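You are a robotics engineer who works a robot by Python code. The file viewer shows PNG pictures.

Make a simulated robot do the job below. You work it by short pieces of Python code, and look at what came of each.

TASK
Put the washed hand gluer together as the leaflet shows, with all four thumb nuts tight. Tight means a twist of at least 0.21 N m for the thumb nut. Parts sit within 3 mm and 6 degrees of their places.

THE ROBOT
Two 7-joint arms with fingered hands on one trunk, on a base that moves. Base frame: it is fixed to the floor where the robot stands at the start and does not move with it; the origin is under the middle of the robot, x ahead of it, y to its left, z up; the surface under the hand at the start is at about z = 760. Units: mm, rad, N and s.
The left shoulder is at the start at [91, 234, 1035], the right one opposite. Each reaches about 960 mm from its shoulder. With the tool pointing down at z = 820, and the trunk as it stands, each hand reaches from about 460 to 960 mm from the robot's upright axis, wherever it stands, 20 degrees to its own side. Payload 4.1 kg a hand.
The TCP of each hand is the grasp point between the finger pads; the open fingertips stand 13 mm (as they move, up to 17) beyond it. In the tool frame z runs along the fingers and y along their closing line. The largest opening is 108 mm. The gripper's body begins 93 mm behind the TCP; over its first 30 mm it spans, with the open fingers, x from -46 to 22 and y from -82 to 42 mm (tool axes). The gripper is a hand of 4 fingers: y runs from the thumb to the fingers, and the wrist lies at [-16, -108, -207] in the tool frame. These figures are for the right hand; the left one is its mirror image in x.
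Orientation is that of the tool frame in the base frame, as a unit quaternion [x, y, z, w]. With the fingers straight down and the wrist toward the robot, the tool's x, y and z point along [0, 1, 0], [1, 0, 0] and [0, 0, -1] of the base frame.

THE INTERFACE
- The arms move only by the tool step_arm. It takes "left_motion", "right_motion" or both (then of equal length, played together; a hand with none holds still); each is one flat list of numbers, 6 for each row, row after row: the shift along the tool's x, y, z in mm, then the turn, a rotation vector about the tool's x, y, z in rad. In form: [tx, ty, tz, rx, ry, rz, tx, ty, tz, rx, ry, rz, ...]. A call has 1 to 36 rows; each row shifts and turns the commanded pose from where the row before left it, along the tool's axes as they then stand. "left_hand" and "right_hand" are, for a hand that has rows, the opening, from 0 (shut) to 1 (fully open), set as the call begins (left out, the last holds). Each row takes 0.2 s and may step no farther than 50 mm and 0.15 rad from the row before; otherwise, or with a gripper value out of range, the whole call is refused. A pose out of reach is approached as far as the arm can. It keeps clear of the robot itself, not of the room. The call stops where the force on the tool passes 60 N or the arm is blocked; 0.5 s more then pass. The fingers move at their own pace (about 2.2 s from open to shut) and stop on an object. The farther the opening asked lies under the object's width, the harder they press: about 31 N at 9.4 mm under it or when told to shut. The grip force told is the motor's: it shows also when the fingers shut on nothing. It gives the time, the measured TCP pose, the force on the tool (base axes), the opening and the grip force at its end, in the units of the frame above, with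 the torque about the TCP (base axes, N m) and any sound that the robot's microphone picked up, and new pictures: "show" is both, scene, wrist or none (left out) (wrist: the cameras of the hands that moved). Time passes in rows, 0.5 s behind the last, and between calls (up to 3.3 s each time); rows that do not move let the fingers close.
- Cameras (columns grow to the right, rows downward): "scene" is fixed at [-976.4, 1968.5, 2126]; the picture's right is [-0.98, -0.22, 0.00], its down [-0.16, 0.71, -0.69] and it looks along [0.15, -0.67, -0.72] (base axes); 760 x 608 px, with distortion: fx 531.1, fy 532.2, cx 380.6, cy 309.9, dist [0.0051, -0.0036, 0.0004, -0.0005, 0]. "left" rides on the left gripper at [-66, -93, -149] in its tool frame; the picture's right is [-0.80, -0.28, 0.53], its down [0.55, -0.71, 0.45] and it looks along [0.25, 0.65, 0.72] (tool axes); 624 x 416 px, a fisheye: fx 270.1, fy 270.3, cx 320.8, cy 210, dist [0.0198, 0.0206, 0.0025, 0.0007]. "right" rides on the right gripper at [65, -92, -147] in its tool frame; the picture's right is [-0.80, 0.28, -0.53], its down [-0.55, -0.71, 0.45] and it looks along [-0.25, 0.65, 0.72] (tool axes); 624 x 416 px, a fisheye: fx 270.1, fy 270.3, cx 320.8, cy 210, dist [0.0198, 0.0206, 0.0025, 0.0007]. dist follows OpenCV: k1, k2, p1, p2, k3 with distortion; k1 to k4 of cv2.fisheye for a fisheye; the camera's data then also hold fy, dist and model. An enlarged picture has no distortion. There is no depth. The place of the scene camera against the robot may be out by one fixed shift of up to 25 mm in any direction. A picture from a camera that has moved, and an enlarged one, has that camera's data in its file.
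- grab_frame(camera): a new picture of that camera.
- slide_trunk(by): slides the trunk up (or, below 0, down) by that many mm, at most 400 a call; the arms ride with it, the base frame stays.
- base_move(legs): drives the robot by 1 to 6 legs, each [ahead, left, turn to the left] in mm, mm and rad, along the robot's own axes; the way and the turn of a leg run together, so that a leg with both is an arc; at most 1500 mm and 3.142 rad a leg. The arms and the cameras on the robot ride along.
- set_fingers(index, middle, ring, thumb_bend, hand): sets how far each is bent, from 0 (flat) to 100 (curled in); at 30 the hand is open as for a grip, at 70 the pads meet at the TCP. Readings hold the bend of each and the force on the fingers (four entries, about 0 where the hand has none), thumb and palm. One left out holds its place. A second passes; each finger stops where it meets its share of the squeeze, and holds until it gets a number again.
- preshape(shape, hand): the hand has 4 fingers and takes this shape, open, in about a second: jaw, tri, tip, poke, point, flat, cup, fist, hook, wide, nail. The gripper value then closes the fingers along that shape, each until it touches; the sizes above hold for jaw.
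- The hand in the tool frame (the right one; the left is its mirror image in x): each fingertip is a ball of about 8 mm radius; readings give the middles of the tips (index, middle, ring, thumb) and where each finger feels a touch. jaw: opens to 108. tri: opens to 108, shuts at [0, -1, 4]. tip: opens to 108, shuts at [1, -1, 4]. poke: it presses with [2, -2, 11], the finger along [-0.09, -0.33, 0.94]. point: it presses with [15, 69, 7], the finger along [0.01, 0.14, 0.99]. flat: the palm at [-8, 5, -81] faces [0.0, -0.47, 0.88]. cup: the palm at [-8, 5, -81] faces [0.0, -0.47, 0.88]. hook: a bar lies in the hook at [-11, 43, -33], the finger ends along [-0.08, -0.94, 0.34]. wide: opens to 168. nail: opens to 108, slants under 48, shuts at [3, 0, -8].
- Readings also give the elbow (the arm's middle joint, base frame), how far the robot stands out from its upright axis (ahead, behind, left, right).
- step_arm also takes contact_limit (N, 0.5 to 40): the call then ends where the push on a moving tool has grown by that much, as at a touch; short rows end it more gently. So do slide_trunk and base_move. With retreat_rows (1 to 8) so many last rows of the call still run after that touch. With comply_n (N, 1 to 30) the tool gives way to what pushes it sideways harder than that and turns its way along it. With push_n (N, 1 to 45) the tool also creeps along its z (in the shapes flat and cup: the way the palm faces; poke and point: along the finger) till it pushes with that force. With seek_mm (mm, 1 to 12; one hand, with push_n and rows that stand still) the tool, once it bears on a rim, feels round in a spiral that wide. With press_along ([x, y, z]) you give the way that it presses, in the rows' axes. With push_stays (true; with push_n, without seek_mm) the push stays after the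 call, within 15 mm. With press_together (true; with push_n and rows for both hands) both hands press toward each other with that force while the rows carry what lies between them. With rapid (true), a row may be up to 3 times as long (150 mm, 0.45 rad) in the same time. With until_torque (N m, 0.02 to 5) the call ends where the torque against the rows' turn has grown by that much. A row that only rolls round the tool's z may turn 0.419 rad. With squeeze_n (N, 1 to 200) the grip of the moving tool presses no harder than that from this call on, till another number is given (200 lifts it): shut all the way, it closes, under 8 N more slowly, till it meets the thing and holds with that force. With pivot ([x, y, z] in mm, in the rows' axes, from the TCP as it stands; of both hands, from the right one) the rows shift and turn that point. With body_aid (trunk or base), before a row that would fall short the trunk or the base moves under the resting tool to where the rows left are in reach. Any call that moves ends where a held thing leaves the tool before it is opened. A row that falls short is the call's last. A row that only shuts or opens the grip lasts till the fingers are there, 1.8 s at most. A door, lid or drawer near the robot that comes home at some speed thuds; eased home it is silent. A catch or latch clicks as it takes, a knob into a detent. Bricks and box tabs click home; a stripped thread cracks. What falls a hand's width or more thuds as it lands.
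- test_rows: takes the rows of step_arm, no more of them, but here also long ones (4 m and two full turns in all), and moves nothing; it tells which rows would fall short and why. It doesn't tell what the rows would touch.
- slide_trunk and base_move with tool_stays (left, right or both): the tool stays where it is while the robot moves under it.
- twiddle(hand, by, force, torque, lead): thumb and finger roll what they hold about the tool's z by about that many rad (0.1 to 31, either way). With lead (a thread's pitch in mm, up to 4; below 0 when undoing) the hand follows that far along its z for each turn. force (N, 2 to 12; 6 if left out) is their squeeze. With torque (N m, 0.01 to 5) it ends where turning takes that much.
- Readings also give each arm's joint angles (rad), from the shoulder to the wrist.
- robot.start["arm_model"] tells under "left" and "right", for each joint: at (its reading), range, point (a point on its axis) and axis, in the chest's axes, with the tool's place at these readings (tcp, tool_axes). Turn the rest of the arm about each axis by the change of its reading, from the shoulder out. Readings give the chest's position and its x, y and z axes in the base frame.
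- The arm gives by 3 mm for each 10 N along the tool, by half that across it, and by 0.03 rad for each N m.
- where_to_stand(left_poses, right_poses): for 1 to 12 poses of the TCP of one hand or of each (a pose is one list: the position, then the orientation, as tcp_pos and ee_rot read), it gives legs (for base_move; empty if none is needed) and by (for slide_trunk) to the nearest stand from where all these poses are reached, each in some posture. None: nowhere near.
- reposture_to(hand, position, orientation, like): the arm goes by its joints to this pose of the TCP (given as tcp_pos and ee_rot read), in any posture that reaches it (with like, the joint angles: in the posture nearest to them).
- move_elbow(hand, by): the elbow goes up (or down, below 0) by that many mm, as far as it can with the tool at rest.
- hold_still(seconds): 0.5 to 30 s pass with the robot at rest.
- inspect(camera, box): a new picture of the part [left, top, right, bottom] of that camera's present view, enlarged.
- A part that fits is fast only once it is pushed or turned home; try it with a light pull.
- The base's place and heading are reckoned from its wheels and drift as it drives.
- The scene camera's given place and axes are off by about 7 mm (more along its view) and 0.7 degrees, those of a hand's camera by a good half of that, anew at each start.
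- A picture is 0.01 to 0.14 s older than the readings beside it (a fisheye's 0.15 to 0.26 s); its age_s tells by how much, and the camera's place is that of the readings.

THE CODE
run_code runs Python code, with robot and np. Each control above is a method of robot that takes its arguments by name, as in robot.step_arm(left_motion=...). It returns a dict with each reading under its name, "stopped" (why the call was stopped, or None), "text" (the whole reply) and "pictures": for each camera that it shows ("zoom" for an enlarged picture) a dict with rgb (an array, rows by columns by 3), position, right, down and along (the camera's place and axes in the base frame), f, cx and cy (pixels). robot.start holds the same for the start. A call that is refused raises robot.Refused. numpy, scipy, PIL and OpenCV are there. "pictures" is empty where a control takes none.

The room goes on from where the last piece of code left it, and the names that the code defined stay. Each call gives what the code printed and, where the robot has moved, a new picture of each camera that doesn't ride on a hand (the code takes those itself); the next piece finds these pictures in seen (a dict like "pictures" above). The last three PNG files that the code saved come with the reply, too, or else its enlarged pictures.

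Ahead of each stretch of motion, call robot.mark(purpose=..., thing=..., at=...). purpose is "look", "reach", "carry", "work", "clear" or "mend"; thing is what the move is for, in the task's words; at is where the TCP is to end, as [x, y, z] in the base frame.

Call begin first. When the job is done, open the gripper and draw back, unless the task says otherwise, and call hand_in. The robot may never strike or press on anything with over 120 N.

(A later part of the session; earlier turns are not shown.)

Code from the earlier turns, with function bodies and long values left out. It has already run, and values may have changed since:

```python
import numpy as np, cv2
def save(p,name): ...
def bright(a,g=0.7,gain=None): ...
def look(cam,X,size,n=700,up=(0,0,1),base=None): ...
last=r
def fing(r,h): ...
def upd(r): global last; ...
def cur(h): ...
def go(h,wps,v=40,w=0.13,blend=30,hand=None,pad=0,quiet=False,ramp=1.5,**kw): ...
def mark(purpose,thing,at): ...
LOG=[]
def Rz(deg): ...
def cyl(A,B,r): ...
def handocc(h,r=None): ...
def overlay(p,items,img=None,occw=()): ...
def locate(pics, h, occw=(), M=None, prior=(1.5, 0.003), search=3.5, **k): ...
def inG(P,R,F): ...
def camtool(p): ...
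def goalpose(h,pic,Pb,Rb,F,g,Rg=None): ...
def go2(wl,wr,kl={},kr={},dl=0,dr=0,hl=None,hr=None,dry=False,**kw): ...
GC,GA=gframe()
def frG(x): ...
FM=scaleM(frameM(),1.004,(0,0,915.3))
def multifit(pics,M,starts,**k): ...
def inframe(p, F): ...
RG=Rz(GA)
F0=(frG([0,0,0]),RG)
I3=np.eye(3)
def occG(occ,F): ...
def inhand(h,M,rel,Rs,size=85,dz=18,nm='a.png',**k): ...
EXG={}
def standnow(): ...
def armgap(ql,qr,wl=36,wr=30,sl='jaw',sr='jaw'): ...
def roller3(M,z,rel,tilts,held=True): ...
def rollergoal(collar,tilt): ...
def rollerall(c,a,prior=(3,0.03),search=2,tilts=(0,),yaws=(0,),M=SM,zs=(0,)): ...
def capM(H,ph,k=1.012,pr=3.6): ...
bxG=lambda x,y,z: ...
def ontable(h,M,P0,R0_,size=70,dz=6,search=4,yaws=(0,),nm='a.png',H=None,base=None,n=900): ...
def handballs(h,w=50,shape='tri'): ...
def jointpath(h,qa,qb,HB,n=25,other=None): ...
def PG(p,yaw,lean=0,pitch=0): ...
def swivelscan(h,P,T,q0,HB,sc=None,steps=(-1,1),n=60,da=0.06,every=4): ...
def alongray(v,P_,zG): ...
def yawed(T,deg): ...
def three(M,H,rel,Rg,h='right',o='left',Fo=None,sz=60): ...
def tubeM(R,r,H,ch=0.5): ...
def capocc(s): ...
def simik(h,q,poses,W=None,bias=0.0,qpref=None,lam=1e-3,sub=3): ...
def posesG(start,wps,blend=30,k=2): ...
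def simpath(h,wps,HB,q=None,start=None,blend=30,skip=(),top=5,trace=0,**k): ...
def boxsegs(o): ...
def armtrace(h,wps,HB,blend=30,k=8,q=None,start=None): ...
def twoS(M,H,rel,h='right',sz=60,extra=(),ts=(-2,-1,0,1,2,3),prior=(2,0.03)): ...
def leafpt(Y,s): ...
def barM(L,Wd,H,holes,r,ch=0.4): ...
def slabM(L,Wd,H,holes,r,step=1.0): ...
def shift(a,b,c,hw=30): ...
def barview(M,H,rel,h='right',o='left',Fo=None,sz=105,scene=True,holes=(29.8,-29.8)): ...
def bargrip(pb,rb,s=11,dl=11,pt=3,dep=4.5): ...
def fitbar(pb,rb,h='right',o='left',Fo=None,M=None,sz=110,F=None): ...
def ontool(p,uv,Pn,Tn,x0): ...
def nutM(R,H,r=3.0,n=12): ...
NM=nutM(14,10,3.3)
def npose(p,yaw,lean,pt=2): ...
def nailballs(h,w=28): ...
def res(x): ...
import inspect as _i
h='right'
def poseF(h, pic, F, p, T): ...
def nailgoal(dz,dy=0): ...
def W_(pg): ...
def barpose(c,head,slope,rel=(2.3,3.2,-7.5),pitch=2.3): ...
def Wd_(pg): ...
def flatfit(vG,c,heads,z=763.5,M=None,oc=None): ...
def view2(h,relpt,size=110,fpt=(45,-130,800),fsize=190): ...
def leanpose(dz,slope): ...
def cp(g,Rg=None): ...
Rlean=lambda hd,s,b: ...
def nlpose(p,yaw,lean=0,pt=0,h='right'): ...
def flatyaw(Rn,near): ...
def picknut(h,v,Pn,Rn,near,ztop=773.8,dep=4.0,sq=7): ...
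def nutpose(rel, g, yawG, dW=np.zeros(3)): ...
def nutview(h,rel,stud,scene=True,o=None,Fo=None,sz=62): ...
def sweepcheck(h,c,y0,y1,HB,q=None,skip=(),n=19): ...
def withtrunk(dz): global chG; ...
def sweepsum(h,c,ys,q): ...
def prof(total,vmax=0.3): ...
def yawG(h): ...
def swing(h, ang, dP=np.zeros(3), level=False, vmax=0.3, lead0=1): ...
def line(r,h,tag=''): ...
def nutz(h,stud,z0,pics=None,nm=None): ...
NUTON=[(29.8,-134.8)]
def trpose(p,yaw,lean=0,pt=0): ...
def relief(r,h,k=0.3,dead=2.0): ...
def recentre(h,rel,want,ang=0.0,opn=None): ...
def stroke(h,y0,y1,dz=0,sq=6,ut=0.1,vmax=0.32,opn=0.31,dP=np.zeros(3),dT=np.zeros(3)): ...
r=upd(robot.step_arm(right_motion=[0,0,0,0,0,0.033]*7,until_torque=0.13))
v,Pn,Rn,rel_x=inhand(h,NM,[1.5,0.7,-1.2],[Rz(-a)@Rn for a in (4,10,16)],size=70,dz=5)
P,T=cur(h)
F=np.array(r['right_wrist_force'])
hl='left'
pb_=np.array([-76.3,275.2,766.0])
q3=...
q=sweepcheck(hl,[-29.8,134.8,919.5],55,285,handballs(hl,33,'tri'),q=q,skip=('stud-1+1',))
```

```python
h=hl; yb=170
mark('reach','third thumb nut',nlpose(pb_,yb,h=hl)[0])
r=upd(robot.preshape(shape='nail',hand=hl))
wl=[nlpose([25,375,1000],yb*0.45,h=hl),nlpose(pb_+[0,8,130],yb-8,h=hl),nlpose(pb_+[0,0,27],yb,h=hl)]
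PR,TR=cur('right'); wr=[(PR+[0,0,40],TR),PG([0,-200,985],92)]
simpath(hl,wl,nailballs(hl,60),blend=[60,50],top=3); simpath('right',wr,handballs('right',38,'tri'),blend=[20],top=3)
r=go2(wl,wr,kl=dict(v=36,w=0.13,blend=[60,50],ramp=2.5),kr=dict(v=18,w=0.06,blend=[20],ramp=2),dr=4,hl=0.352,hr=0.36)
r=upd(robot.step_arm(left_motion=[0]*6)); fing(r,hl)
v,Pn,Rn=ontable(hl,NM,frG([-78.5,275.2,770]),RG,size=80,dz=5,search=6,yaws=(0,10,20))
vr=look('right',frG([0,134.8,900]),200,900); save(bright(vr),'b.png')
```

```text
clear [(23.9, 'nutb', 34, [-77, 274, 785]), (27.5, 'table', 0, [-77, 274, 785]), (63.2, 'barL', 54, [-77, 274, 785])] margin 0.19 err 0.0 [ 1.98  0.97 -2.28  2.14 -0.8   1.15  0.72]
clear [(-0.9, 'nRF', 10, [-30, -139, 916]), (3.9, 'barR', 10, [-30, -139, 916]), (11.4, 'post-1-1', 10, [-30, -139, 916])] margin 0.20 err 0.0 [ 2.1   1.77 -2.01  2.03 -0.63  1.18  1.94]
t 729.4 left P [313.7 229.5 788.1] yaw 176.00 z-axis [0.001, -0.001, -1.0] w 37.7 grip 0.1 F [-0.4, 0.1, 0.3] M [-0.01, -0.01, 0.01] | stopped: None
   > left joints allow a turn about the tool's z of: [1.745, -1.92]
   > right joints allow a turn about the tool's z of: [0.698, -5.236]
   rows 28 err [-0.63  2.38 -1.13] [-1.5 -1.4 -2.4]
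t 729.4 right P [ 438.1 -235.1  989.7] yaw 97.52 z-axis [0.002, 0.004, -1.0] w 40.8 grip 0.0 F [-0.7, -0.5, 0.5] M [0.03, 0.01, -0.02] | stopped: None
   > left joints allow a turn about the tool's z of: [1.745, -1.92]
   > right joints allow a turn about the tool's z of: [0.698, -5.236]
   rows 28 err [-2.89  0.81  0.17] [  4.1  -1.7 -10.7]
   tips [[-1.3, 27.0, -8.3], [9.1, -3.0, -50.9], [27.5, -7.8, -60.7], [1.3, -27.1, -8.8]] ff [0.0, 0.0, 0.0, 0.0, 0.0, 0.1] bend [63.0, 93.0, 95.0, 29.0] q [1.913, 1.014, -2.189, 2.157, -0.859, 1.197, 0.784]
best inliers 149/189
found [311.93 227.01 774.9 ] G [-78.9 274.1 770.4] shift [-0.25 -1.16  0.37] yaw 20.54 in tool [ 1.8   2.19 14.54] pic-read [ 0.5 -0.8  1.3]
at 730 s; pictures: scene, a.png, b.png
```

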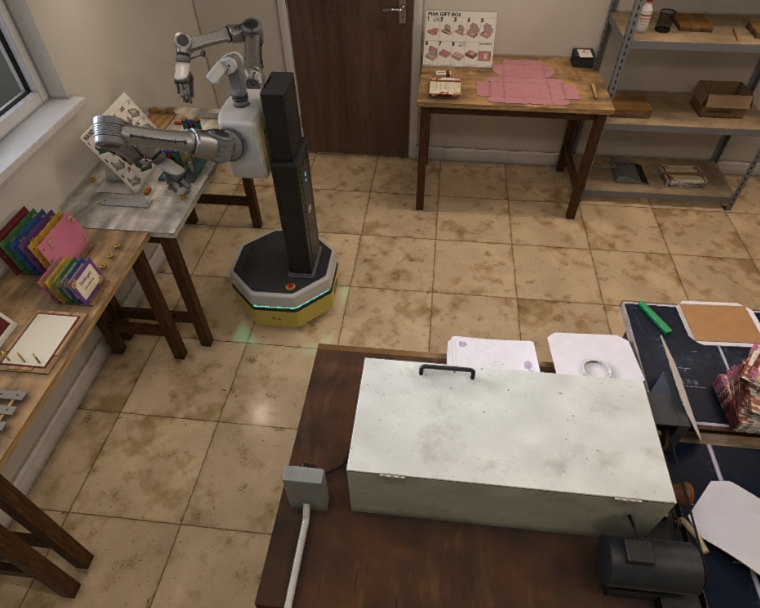

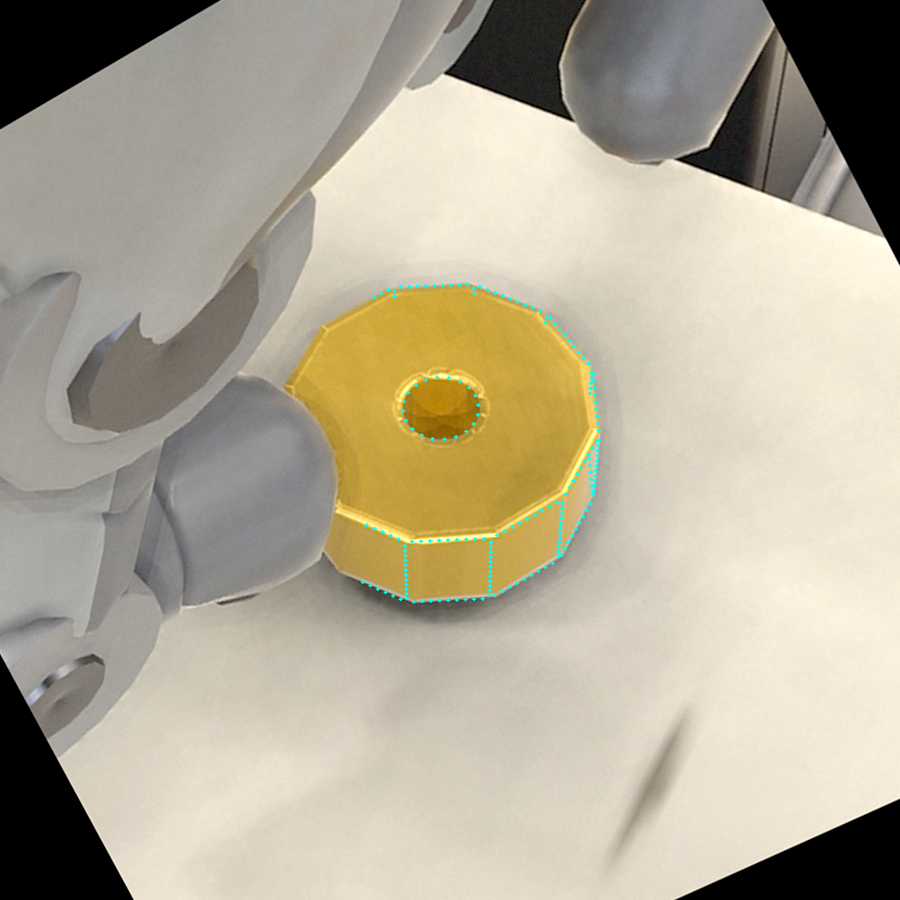

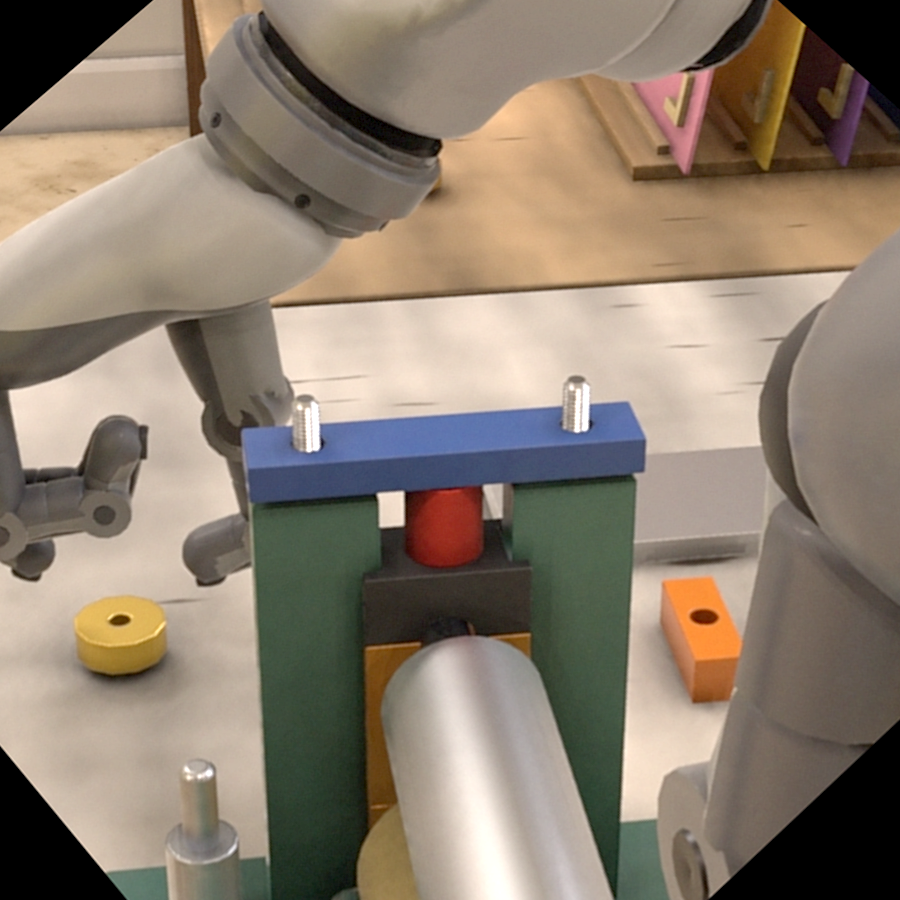

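```python
vr2=look('right',frG([0,0,840]),420,1000)
Fr=locate([vr,vr2],'right',occw=[cyl(frG([-44,y+s,899.3]),frG([44,y+s,899.3]),6) for y in (134.8,-134.8) for s in (-5,5)]+[cyl(frG([x,y,903]),frG([x,y,917]),15) for x,y in NUTON]+[cyl(frG([0,-112,855.4]),frG([0,112,855.4]),18),cyl(frG([0,-112,812]),frG([0,112,812]),25)])
save(overlay(inframe(vr,Fr),[(FM,np.zeros(3),I3)]),'b.png')
PIN=np.array([0.8,0,-8.3])
Pa,r=picknut(h,v,Pn,Rn,178,ztop=774.6,dep=4.6)
v,Pn,Rn=ontable(h,NM,Pa,Rn,size=70,dz=5,search=3)
```

```text
frame shift [-1.87 -0.84  0.22] sd [0.09 0.17 0.39] turn deg [ 0.03  0.15 -0.03] sd [0.07 0.03 0.01] inl 517/1646
yaw 185.5448275192158 goal [311.3 226.9 760.4]
t 731.9 left P [312.1 226.1 762.1] yaw -174.60 z-axis [-0.004, 0.004, -1.0] w 37.7 grip 0.1 F [-0.8, -0.1, 0.3] M [0.03, 0.06, 0.01] | stopped: None
   > left joints allow a turn about the tool's z of: [2.094, -1.745]
   rows 8 err [ 0.88 -0.81  1.74] [ 4.7  3.6 -0.5]
   tips [[-1.3, 27.0, -8.3], [9.1, -3.0, -50.9], [27.5, -7.8, -60.7], [1.3, -27.1, -8.8]] ff [0.0, 0.0, 0.0, 0.0, 0.0, 0.1] bend [63.0, 93.0, 95.0, 29.0] q [1.799, 1.033, -2.154, 2.138, -0.885, 1.131, 0.908]
best inliers 153/199
found [311.6  225.98 775.66] G [-79.3 273.1 771.1] shift [-0.16 -0.92  1.06] yaw 22.05 in tool [ -0.07   1.3  -12.16] pic-read [ 0.7 -0.   1.4]
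at 732 s; pictures: scene, b.png, a.png
```

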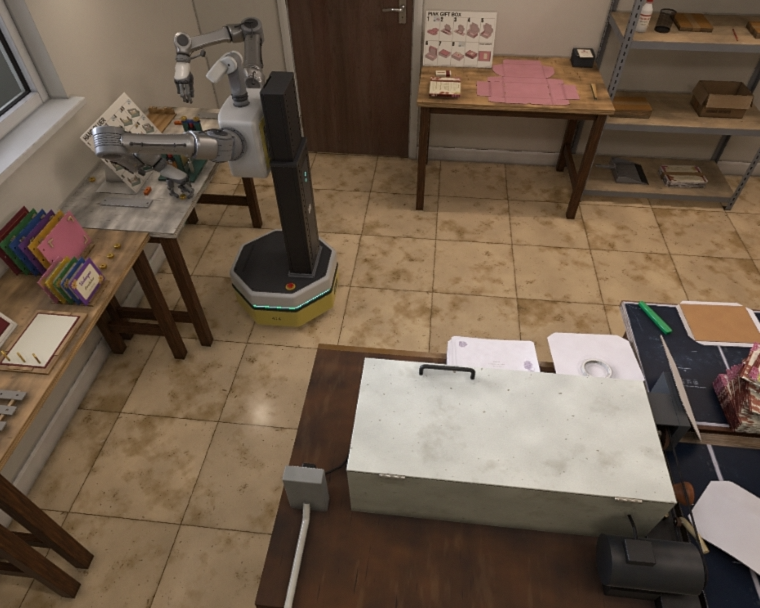

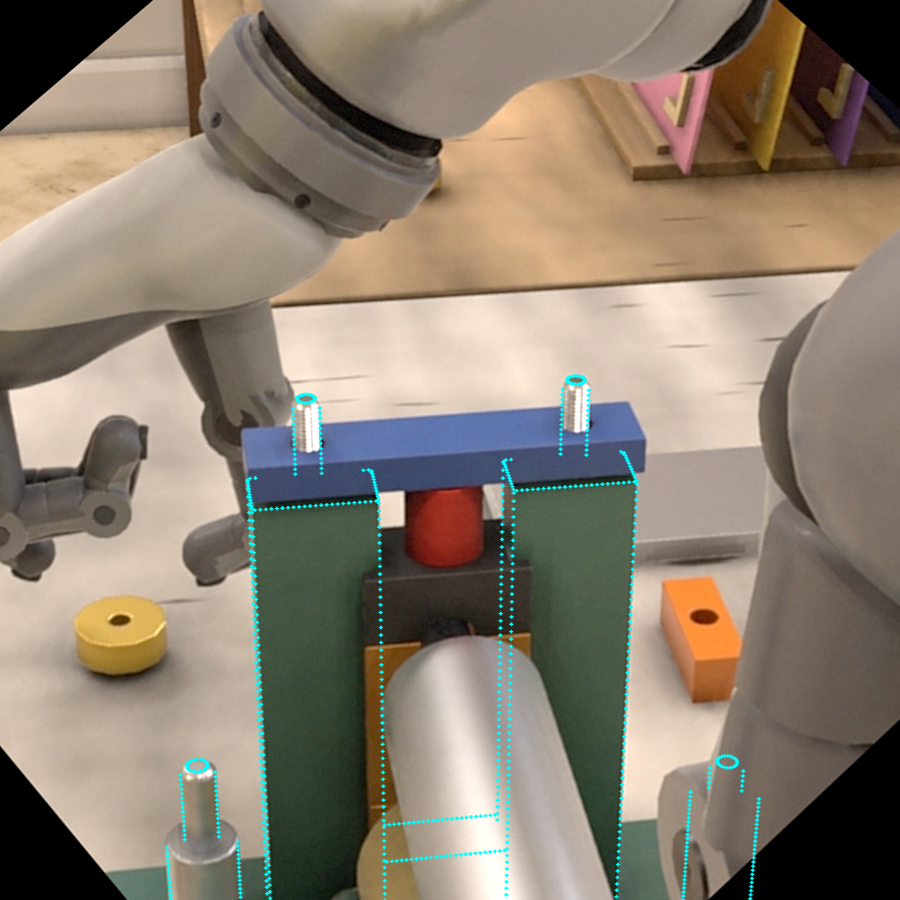

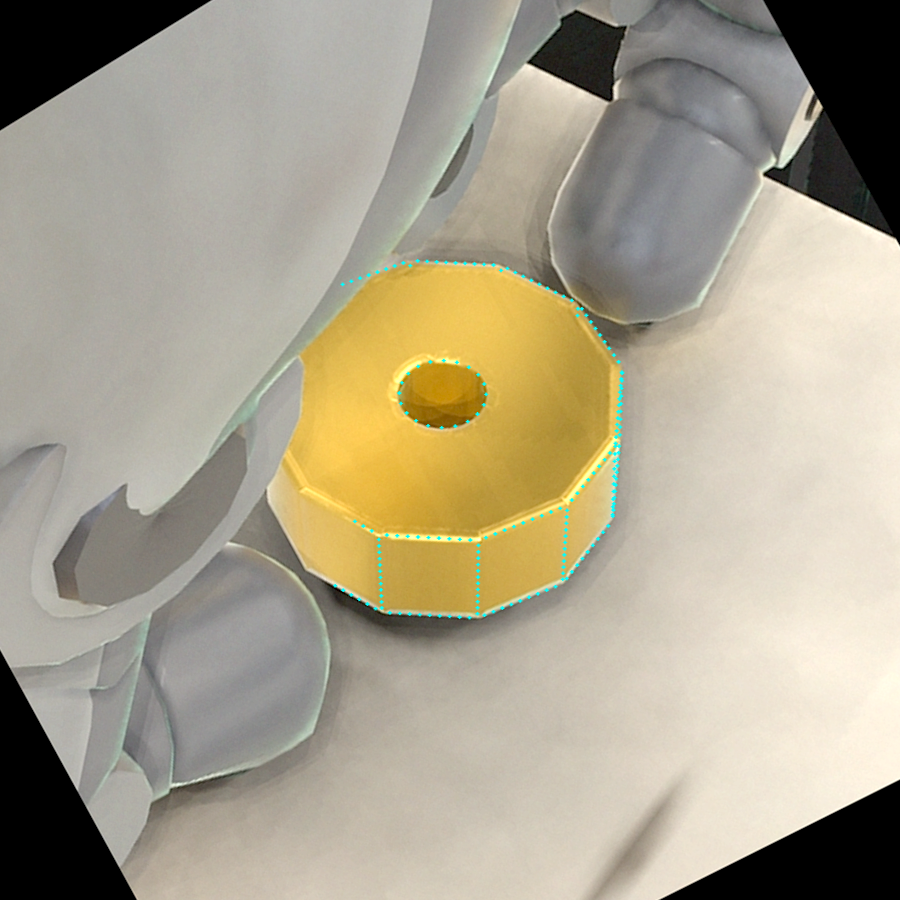

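```python
r=upd(robot.step_arm(left_motion=[0]*6*3,left_hand=0.0,squeeze_n=7)); line(r,h); fing(r,h); print(r.get('left_touch'))
v,Pn,Rn,rel_n=inhand(h,NM,[-0.5,0.2,-12.2],[Rn],size=70,dz=5,nm='c.png')
assert 20<r['left_width']<25 and abs(rel_n[0][0]+0.8)<1.6 and rel_n[0][2]<-10.5
EXG.pop('nutb',None); st=(29.8,134.8); dW=np.array([-2.0,-0.8,0.5]); P,T=cur(h); ys=232
wps=[(P+[0,0,60],T),nutpose(rel_n,[-35,225,965],205,dW),nutpose(rel_n,[*st,955],ys,dW),nutpose(rel_n,[*st,934.5],ys,dW)]
bl=[30,50,12]; q=simpath(h,wps,nailballs(h,23),blend=bl,top=4,skip=('table',)); print(armgap(q,np.array(last['right_joint angles'])))
mark('carry','third thumb nut',nutpose(rel_n,[*st,922],ys,dW)[0])
r=go(h,wps,v=28,w=0.09,blend=bl,ramp=3,pad=1); fing(r,h); print(r.get('left_touch'))
vb,Pn,Rn,Fl=nutview(h,rel_n,st,scene=False,o='right',Fo=Fr)
```

```text
t 733.8 [312.  226.2 762. ] yawG 179.3 tilt [-0.3  0.2] w 22.3 g 7.0 F [0.4, 0.1, -0.3] Mz 0.03 q6 1.13 
   tips [[-2.0, 18.9, -7.7], [8.7, -4.2, -59.8], [27.0, -6.1, -69.0], [0.3, -19.1, -9.1]] ff [5.8, 0.0, 0.1, 0.0, 5.9, 0.0] bend [71.0, 99.0, 100.0, 29.0] q [1.799, 1.033, -2.155, 2.138, -0.885, 1.131, 0.908]
[[-1.6, 13.1, -7.1], None, None, [0.3, -13.1, -9.0]]
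best inliers 144/187
in tool [ -1.16   1.09 -12.27] rot vs first [ 1.21 -1.35 -1.6 ]
clear [(13.2, 'stud+1+1', 34, [29, 134, 923]), (20.0, 'barL', 0, [29, 134, 923]), (28.4, 'post+1+1', 0, [29, 134, 923]), (36.0, 'stud-1+1', 3, [29, 134, 923])] margin 0.35 err 0.0 [ 2.07  1.02 -2.07  1.94 -0.32  0.94  1.46]
(222, 26, 26)
t 737.9 left P [436.2 100.5 926.3] yaw -121.98 z-axis [0.011, -0.034, -0.999] w 22.0 grip 6.9 F [0.3, -0.6, -0.1] M [-0.01, 0.0, -0.01] | stopped: None
   > left joints allow a turn about the tool's z of: [5.236, -1.222]
   rows 18 err [ 1.69  1.2  -0.98] [-4.9 -1.3 -1.7]
   tips [[-2.0, 18.9, -7.7], [9.3, -2.9, -63.0], [26.9, -4.1, -70.7], [0.3, -19.1, -9.1]] ff [5.9, 0.0, 0.0, 0.0, 6.0, 0.1] bend [71.0, 100.0, 100.0, 28.0] q [2.073, 1.031, -2.068, 1.946, -0.318, 0.935, 1.456]
[[-1.0, 13.1, -8.3], None, None, [0.1, -12.7, -9.4]]
frame shift [-2.07 -3.48  0.38] sd [0.09 0.25 0.33] turn deg [ 0.08 -0.08 -0.01] sd [0.12 0.06 0.1 ] inl 190/481
best inliers 143/174
best inliers 224/339
hand top [ 31.07 137.3  933.98] foot-stud [1.23 2.2  5.68] tilt [0.1 1.3] in tool [ -1.18   0.91 -11.78] yaw 6.6
all top [ 31.08 137.51 934.25] foot-stud [1.29 2.43 5.96] tilt [-0.   1.2] in tool [ -1.29   0.74 -12.06] yaw 6.7
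at 738 s; pictures: scene, c.png, a.png
```

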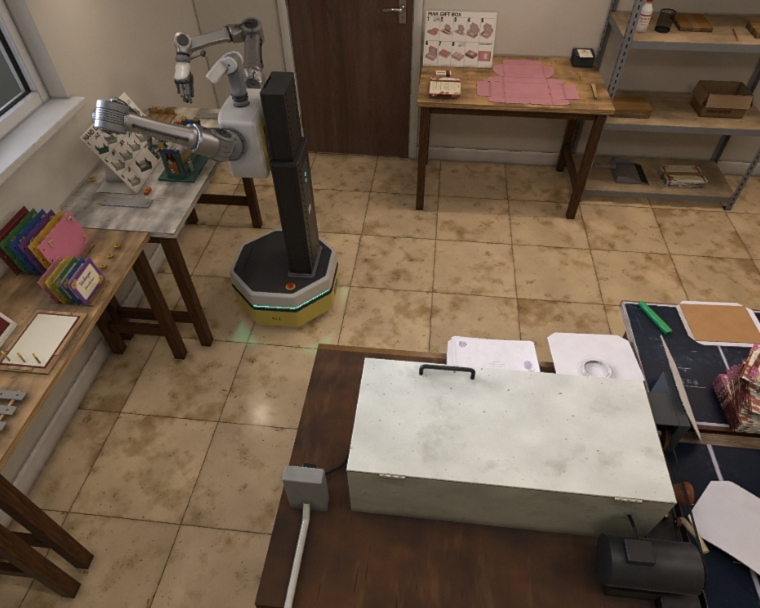

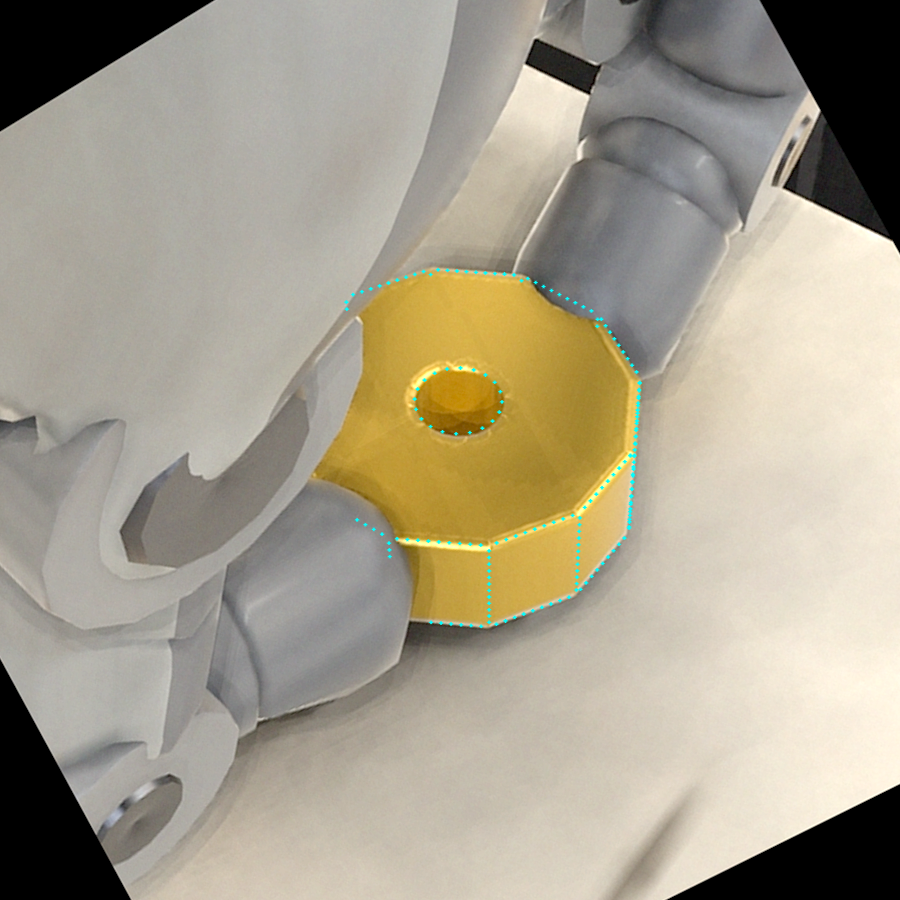

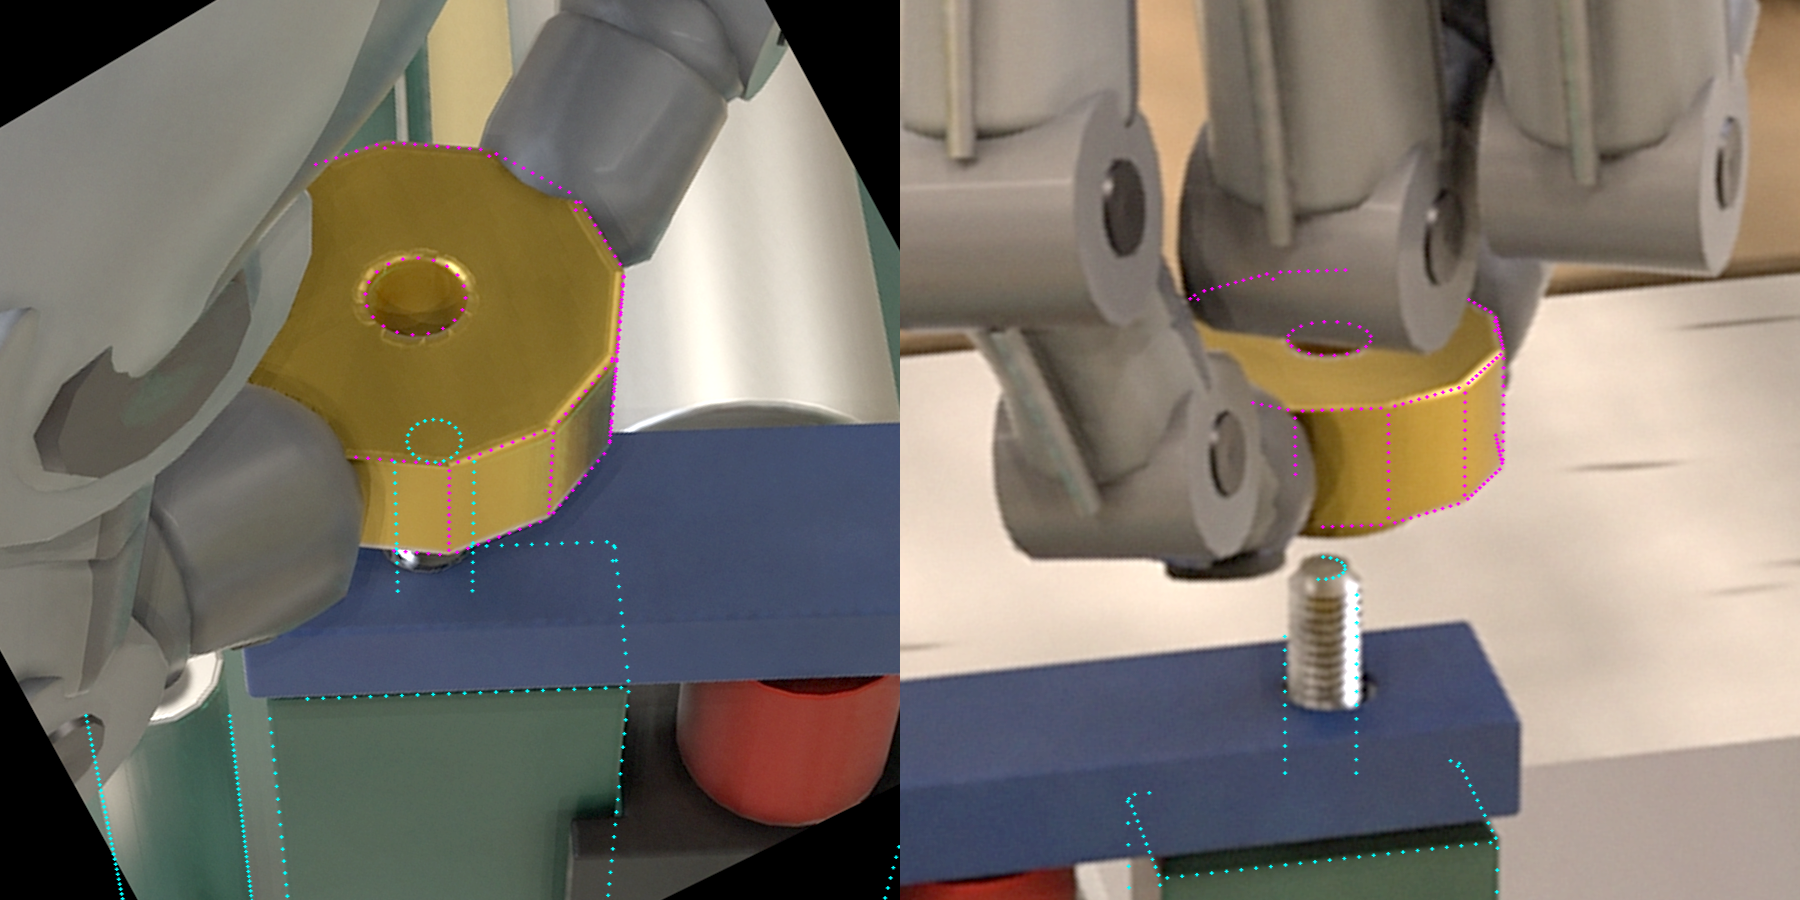

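```python
def upright(Rn,F):
    r_=F[1].T@Rn; return Rz(np.degrees(np.arctan2(r_[1,0],r_[0,0])))
Pc,Tc=camtool(vb); rel_n=(Tc.T@(Pn-Pc),Tc.T@Rn)
g=goalpose(h,vb,Pn,Rn,Fl,[st[0]+0.2,st[1],931.5],upright(Rn,Fl))
r=go(h,[g],v=2,w=0.02,ramp=1,pad=1,quiet=True)
vb,Pn,Rn,Fl=nutview(h,rel_n,st,scene=False,o='right',Fo=Fr)
p_,r_=inG(Pn,Rn,Fl); e=np.r_[st[0]+0.2,st[1],0]-(p_+r_@[0,0,-14]); e[2]=0; print(e)
if np.linalg.norm(e)<1.6:
    P,T=cur(h); r=go(h,[(P+RG@(e*0.8+[0,0,-1]),T),(P+RG@(e*0.8+[0,0,-12]),T)],v=1.8,blend=0.5,ramp=1.2,pad=1,contact_limit=3); fing(r,h)
    vb,Pn,Rn,Fl=nutview(h,rel_n,st,scene=False,o='right',Fo=Fr)
```

```text
frame shift [-2.73 -3.05 -0.36] sd [0.08 0.23 0.26] turn deg [ 0.04  0.   -0.  ] sd [0.11 0.05 0.1 ] inl 208/491
best inliers 129/165
best inliers 211/343
hand top [ 29.95 134.96 932.43] foot-stud [0.18 0.14 4.13] tilt [-0.1  0.1] in tool [ -1.22   1.   -11.9 ] yaw 6.4
all top [ 29.96 135.26 932.84] foot-stud [0.33 0.56 4.55] tilt [-0.7 -0.4] in tool [ -1.39   0.76 -12.31] yaw 6.6
[-0.14 -0.56  0.  ]
t 741.4 left P [434.1  97.4 915.3] yaw -121.96 z-axis [0.008, -0.009, -1.0] w 22.4 grip 7.3 F [0.8, 0.1, -0.3] M [-0.01, 0.03, -0.01] | stopped: stopped in row 9 (left hand): the force on the tool changed by as much as was asked; the commanded pose now lies on the row's line, as far along as the tool got
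   > left joints allow a turn about the tool's z of: [5.236, -1.047]
   > stopped in row 9 (left hand): the force on the tool changed by as much as was asked; the commanded pose now lies on the row's line, as far along as the tool got
   rows 9 err [0.36 0.36 2.2 ] [0. 0. 0.]
   tips [[-2.0, 18.0, -7.8], [9.3, -2.9, -63.0], [26.9, -4.1, -70.7], [0.6, -19.1, -9.1]] ff [5.8, 0.0, 0.0, 0.0, 6.5, 0.0] bend [71.0, 100.0, 100.0, 28.0] q [2.068, 1.004, -2.08, 1.946, -0.333, 0.918, 1.471]
frame shift [-2.28 -3.19 -1.21] sd [0.09 0.24 0.41] turn deg [ 0.02  0.06 -0.05] sd [0.13 0.06 0.1 ] inl 169/480
best inliers 127/167
best inliers 197/338
hand top [ 30.13 134.71 922.47] foot-stud [ 0.3  -0.04 -5.83] tilt [ 0.2 -0.2] in tool [ -0.97   0.94 -11.97] yaw 6.6
all top [ 30.14 134.68 922.43] foot-stud [ 0.3  -0.   -5.87] tilt [ 0.2 -0.5] in tool [ -0.95   0.95 -11.93] yaw 6.7
at 741 s; pictures: scene, a.png
```

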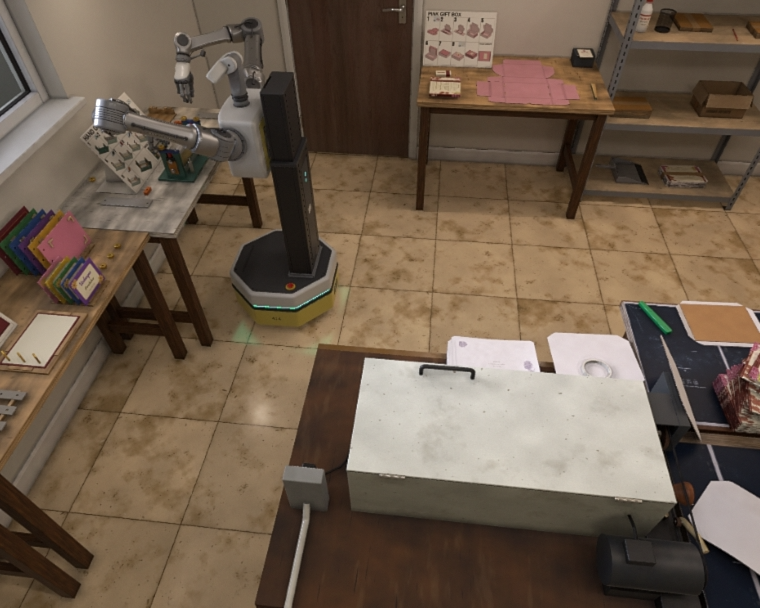

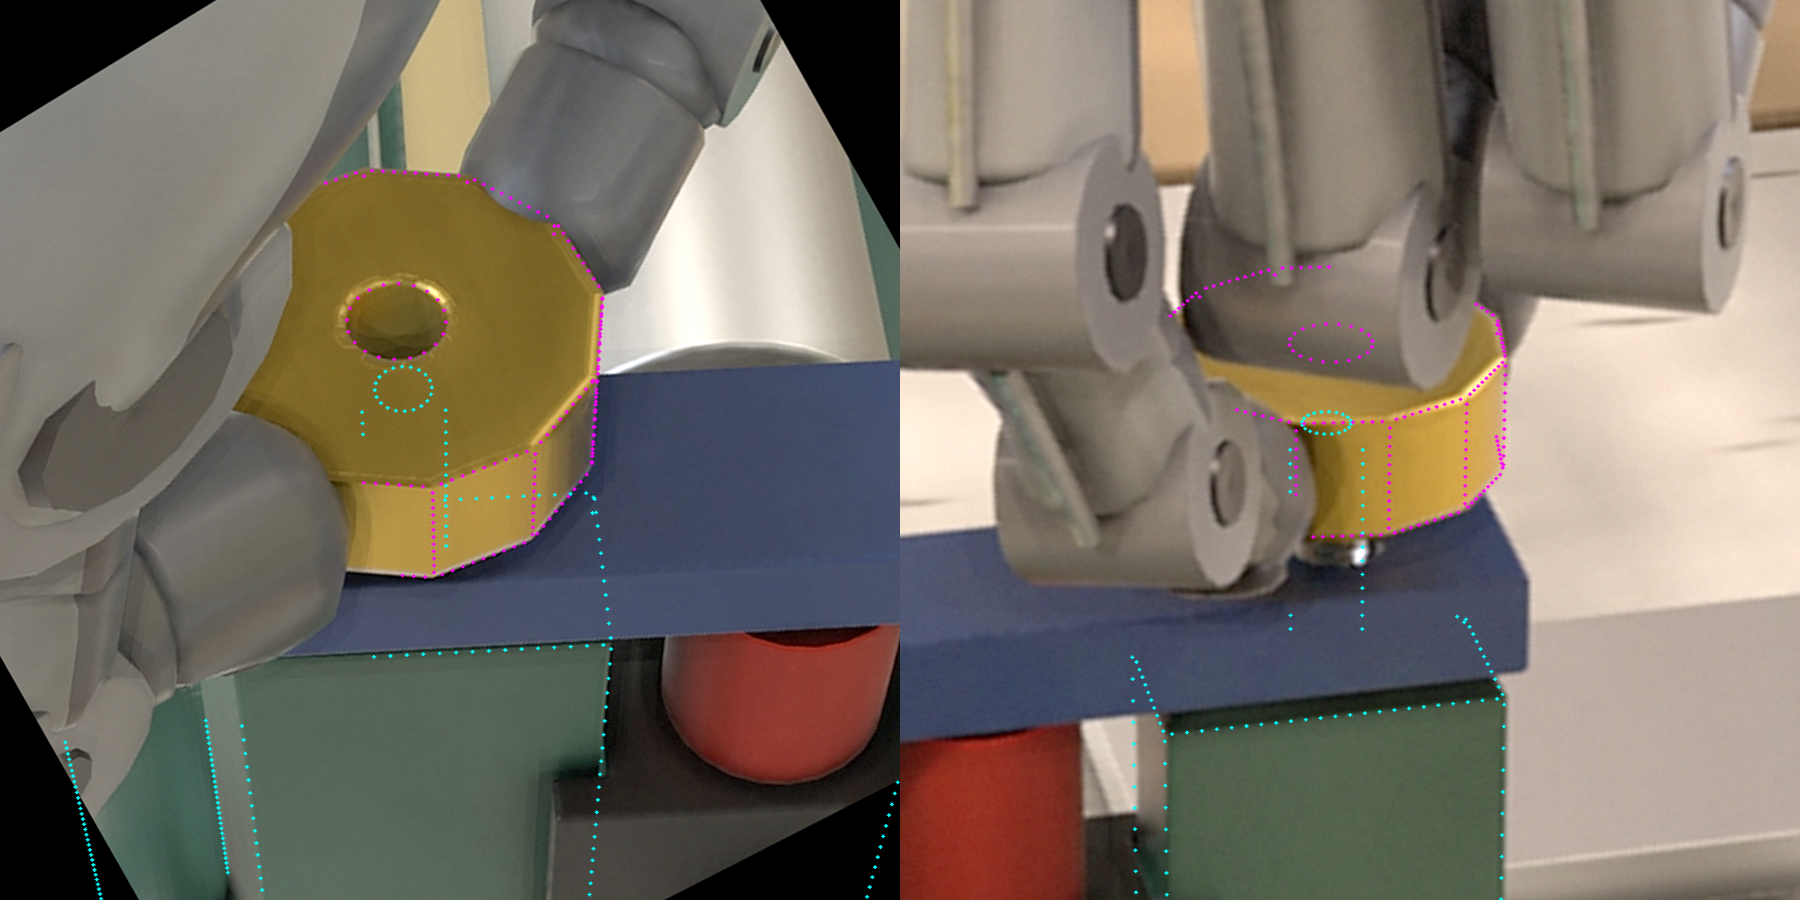

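```python
def nutzR(h,stud,z0,nm=None):
    sG=inframe(look('right',frG([stud[0],stud[1],912]),70,800),Fr); oc=occG(handocc(h),F0)
    p_,r_=multifit([sG],NM,[(np.array([stud[0]+0.25,stud[1],z0+dz]),Rz(a)) for dz in (-1,0,1) for a in (0,10,20)],prior=([0.15,0.1,2.0],[0.002,0.002,0.1]),search=0,occw=oc)
    print('   nut top',np.round(p_,2),'phase %.1f'%(np.degrees(np.arctan2(r_[1,0],r_[0,0]))%30))
    if nm: save(overlay(sG,[(FM,np.zeros(3),I3),(NM,p_,r_)],occw=oc),nm)
    return p_[2]
mark('work','third thumb nut',cur(h)[0]-[0,0,4])
z=922.4
for i in range(4):
    r=stroke(h,232 if i==0 else 235,25,dz=0.58,sq=7,ut=0.09,vmax=0.36,opn=0.29,dP=relief(r,h,0.2,3) if i else np.zeros(3))
    z0=z; z=nutzR(h,st,z-0.55,nm='b.png')
    if r['stopped'] or z0-z<0.2 or np.linalg.norm(r[h+'_wrist_force'])>10: break
fing(r,h); print(r.get('left_touch'))
v,Pn,Rn,rel_x=inhand(h,NM,[-1,0.9,-12],[RG@Rz(a) for a in (0,8,16,24)],size=70,dz=5)
```

```text
turn  t 744.5 [434.1  98.6 914.5] yawG 24.8 tilt [ 0.5 -0.1] w 22.7 g 7.6 F [-0.9, 3.5, 0.3] Mz 0.01 q6 1.53 
best inliers 127/200
   nut top [ 30.08 134.8  921.22] phase 17.5
back  t 748.4 [434.6  98.1 913.7] yawG 235.5 tilt [ 0.2 -0.3] w 31.4 g 0.0 F [-0.3, -0.6, 0.7] Mz -0.01 q6 0.87 
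turn  t 752.0 [433.3  98.5 912.2] yawG 25.2 tilt [ 0.4 -0.5] w 21.6 g 7.0 F [-0.4, 0.1, -0.4] Mz 0.01 q6 1.54 
best inliers 131/236
   nut top [ 30.54 134.75 920.43] phase 1.2
back  t 756.0 [433.8  98.6 912.4] yawG 235.0 tilt [-0.  -0.5] w 30.7 g 0.1 F [0.1, 0.2, 0.7] Mz 0.01 q6 0.88 
turn  t 759.1 [434.5  98.8 912.1] yawG 24.8 tilt [ 0.4 -0.4] w 21.8 g 7.2 F [0.7, 0.1, 0.5] Mz 0.03 q6 1.56 
best inliers 134/227
   nut top [ 30.26 134.78 920.05] phase 6.9
back  t 763.1 [434.2  98.9 912.1] yawG 235.4 tilt [ 0.4 -0.4] w 32.4 g 0.2 F [0.4, -0.1, -0.2] Mz 0.01 q6 0.86 
turn  t 766.5 [433.9  96.8 909.6] yawG 25.0 tilt [ 0.4 -0.5] w 21.3 g 7.1 F [-0.4, -1.2, 2.1] Mz 0.05 q6 1.53 
best inliers 86/230
   nut top [ 30.21 134.78 918.99] phase 10.6
   tips [[-1.8, 18.1, -8.2], [8.9, -3.2, -63.1], [26.9, -4.0, -70.7], [-0.2, -19.6, -8.9]] ff [6.3, 0.0, 0.0, 0.0, 6.7, 0.0] bend [71.0, 100.0, 100.0, 29.0] q [2.128, 0.766, -1.625, 2.201, -1.634, 1.527, -0.88]
[[-1.7, 12.9, -7.6], None, None, [-0.5, -13.3, -9.3]]
best inliers 123/171
in tool [  0.32   1.63 -13.33] rot vs first [-2.7  -0.49 10.32]
at 766 s; pictures: scene, b.png, a.png
```

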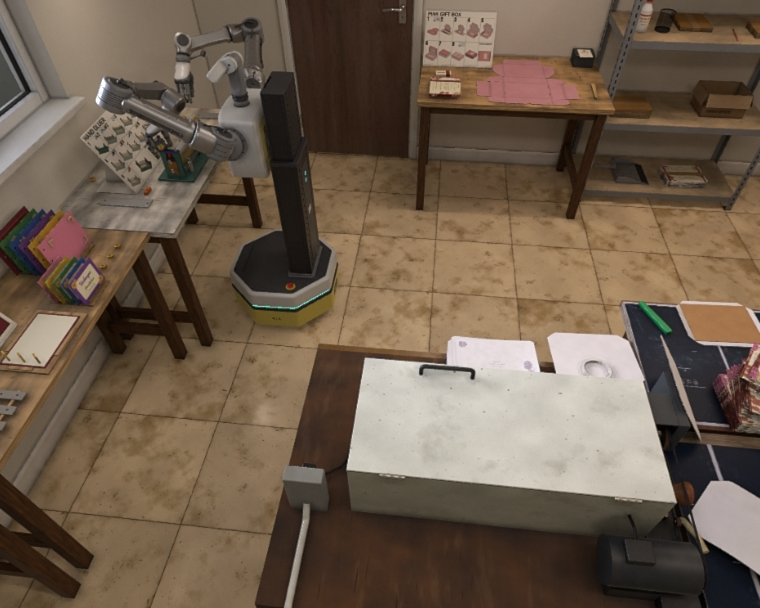

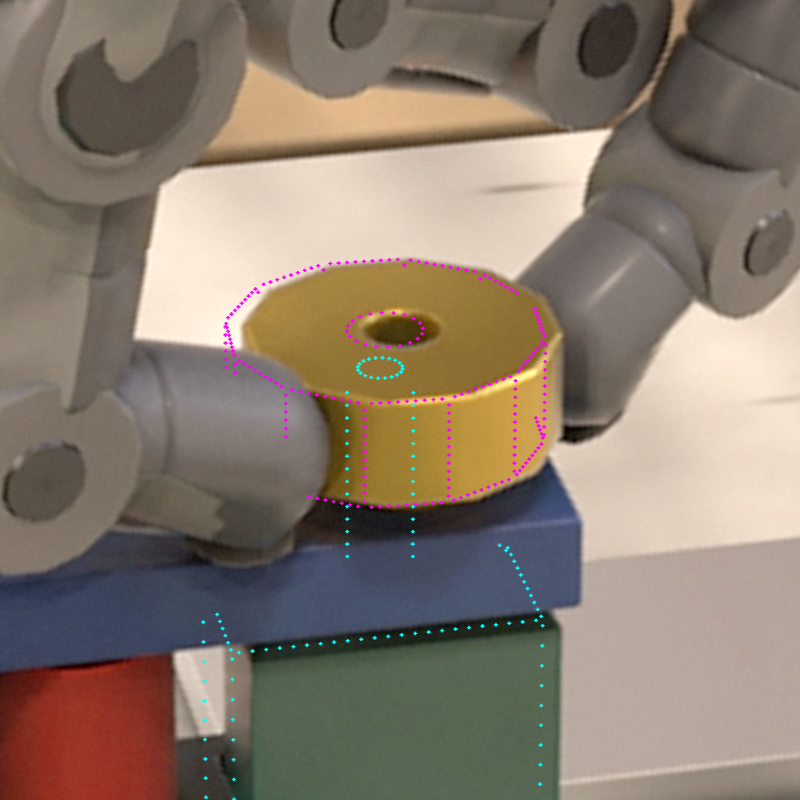

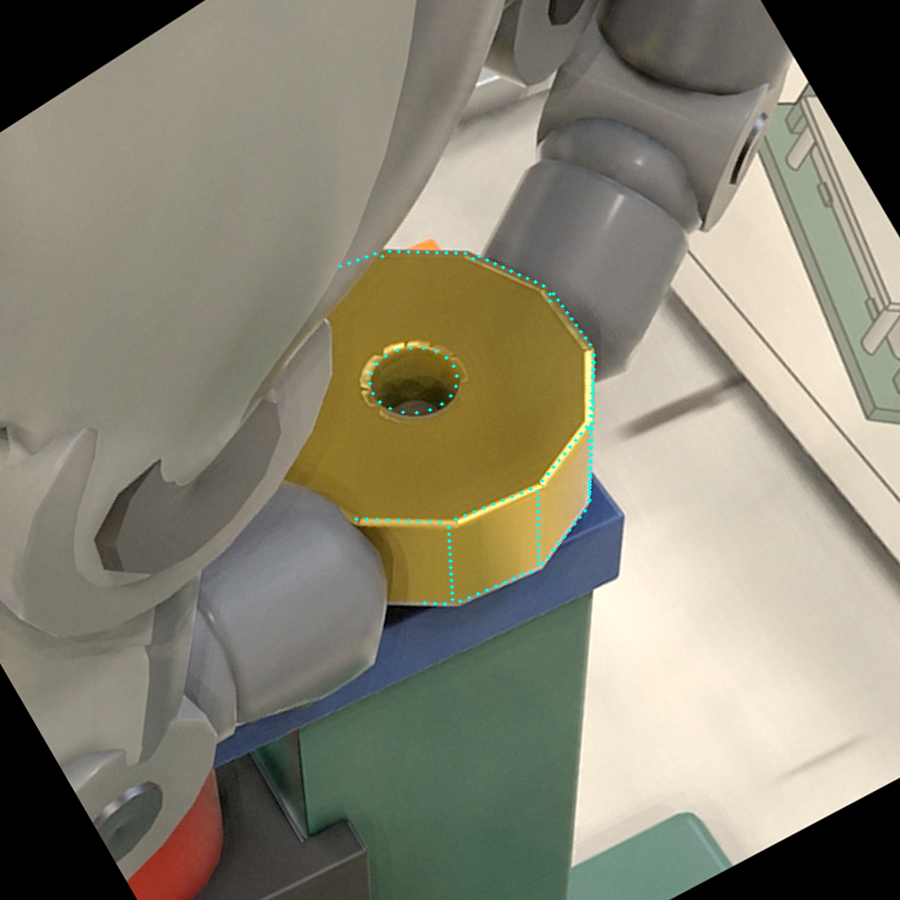

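```python
OCW=lambda: [cyl(frG([-44,y+s,899.3]),frG([44,y+s,899.3]),6) for y in (134.8,-134.8) for s in (-5,5)]+[cyl(frG([x,y,903]),frG([x,y,923]),15) for x,y in NUTON+[st]]+[cyl(frG([0,-112,855.4]),frG([0,112,855.4]),18),cyl(frG([0,-112,812]),frG([0,112,812]),25)]
def nutzR(h,stud,z0,nm=None):
    global Fr
    a=look('right',frG([0,134.8,870]),170,900); Fr=locate([a],'right',occw=OCW()+handocc(h),prior=(1.5,0.002),quiet=True)
    sG=inframe(look('right',frG([stud[0],stud[1],912]),70,800),Fr); oc=occG(handocc(h),F0)
    p_,r_=multifit([sG],NM,[(np.array([stud[0]+0.25,stud[1],z0+dz]),Rz(a)) for dz in (-1,0,1) for a in (0,10,20)],prior=([0.3,0.1,2.0],[0.002,0.002,0.1]),search=0,occw=oc)
    print('   nut top',np.round(p_,2),'phase %.1f'%(np.degrees(np.arctan2(r_[1,0],r_[0,0]))%30),'frame',np.round(Fr[0]-F0[0],1))
    if nm: save(overlay(sG,[(FM,np.zeros(3),I3),(NM,p_,r_)],occw=oc),nm)
    return p_[2]
z=nutzR(h,st,919.6,nm='c.png')
for i in range(5):
    r=stroke(h,235,25,dz=0,sq=7,ut=0.09,vmax=0.36,opn=0.29,dP=relief(r,h,0.2,3)+np.array([0,0.4,1.0])*(i==0))
    z0=z; z=nutzR(h,st,z-0.55,nm='b.png')
    if r['stopped'] or z0-z<0.25 or z<917.75 or np.linalg.norm(r[h+'_wrist_force'])>10: break
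fing(r,h); print(r.get('left_touch'))
v,Pn,Rn,rel_x=inhand(h,NM,[-0.5,0.9,-10.5],[RG@Rz(a) for a in (0,8,16,24)],size=70,dz=5)
```

```text
best inliers 144/234
   nut top [ 30.22 134.79 919.92] phase 18.2 frame [ 0.4 -0.6 -0.9]
back  t 770.4 [433.8  98.1 910.8] yawG 235.1 tilt [ 0.1 -0.1] w 31.1 g 0.1 F [0.0, -1.0, -0.7] Mz 0.03 q6 0.88 
turn  t 774.1 [433.4  97.7 910.9] yawG 25.1 tilt [ 0.4 -0.5] w 22.3 g 6.7 F [-0.6, 0.5, 0.0] Mz 0.01 q6 1.55 
best inliers 137/222
   nut top [ 30.21 134.79 919.31] phase 12.8 frame [ 0.2 -0.5 -0.8]
back  t 778.0 [433.3  98.7 910.5] yawG 235.2 tilt [ 0.3 -0.6] w 30.5 g 0.1 F [0.2, 0.3, -0.8] Mz 0.02 q6 0.87 
turn  t 781.8 [434.   97.6 911.6] yawG 25.0 tilt [ 0.5 -0.4] w 22.6 g 3.7 F [0.0, -1.4, 0.0] Mz 0.01 q6 1.52 
best inliers 145/227
   nut top [ 30.19 134.79 918.77] phase 29.3 frame [ 0.3 -0.1 -0.7]
back  t 785.6 [434.3  98.5 911.2] yawG 235.4 tilt [ 0.1 -0.4] w 30.6 g 0.1 F [0.1, 0.3, 0.6] Mz -0.02 q6 0.87 
turn  t 789.3 [434.3  98.3 910.8] yawG 25.0 tilt [ 0.3 -0.4] w 22.2 g 6.0 F [-0.5, -0.8, -1.0] Mz 0.06 q6 1.54 
best inliers 143/229
   nut top [ 30.25 134.79 918.18] phase 1.4 frame [ 0.3 -0.1 -0.9]
back  t 793.2 [434.1  98.3 911.7] yawG 235.2 tilt [ 0.4 -0.1] w 31.4 g 0.1 F [0.6, 0.5, -0.8] Mz -0.01 q6 0.87 
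turn  t 797.1 [435.1  98.1 910.2] yawG 27.6 tilt [ 0.3 -0.2] w 22.1 g 6.5 F [1.2, -0.8, 0.1] Mz 0.1 q6 1.58 stopped in row 13 (left hand): the torque grew by the amount asked; the commanded pose is now the measured one
best inliers 146/214
   nut top [ 30.21 134.79 918.03] phase 4.3 frame [ 0.6  0.3 -0.5]
   tips [[-2.2, 18.5, -7.1], [9.2, -1.2, -64.6], [27.3, -5.4, -70.9], [0.7, -20.0, -9.4]] ff [6.6, 0.0, 0.0, 0.0, 7.3, 0.0] bend [70.0, 100.0, 100.0, 29.0] q [2.105, 0.752, -1.6, 2.185, -1.625, 1.576, -0.848]
[[-1.1, 14.0, -6.5], None, None, [0.7, -13.3, -9.3]]
best inliers 110/168
in tool [  0.4    0.51 -11.38] rot vs first [-2.06  0.32  8.75]
at 797 s; pictures: scene, c.png, b.png, a.png
```

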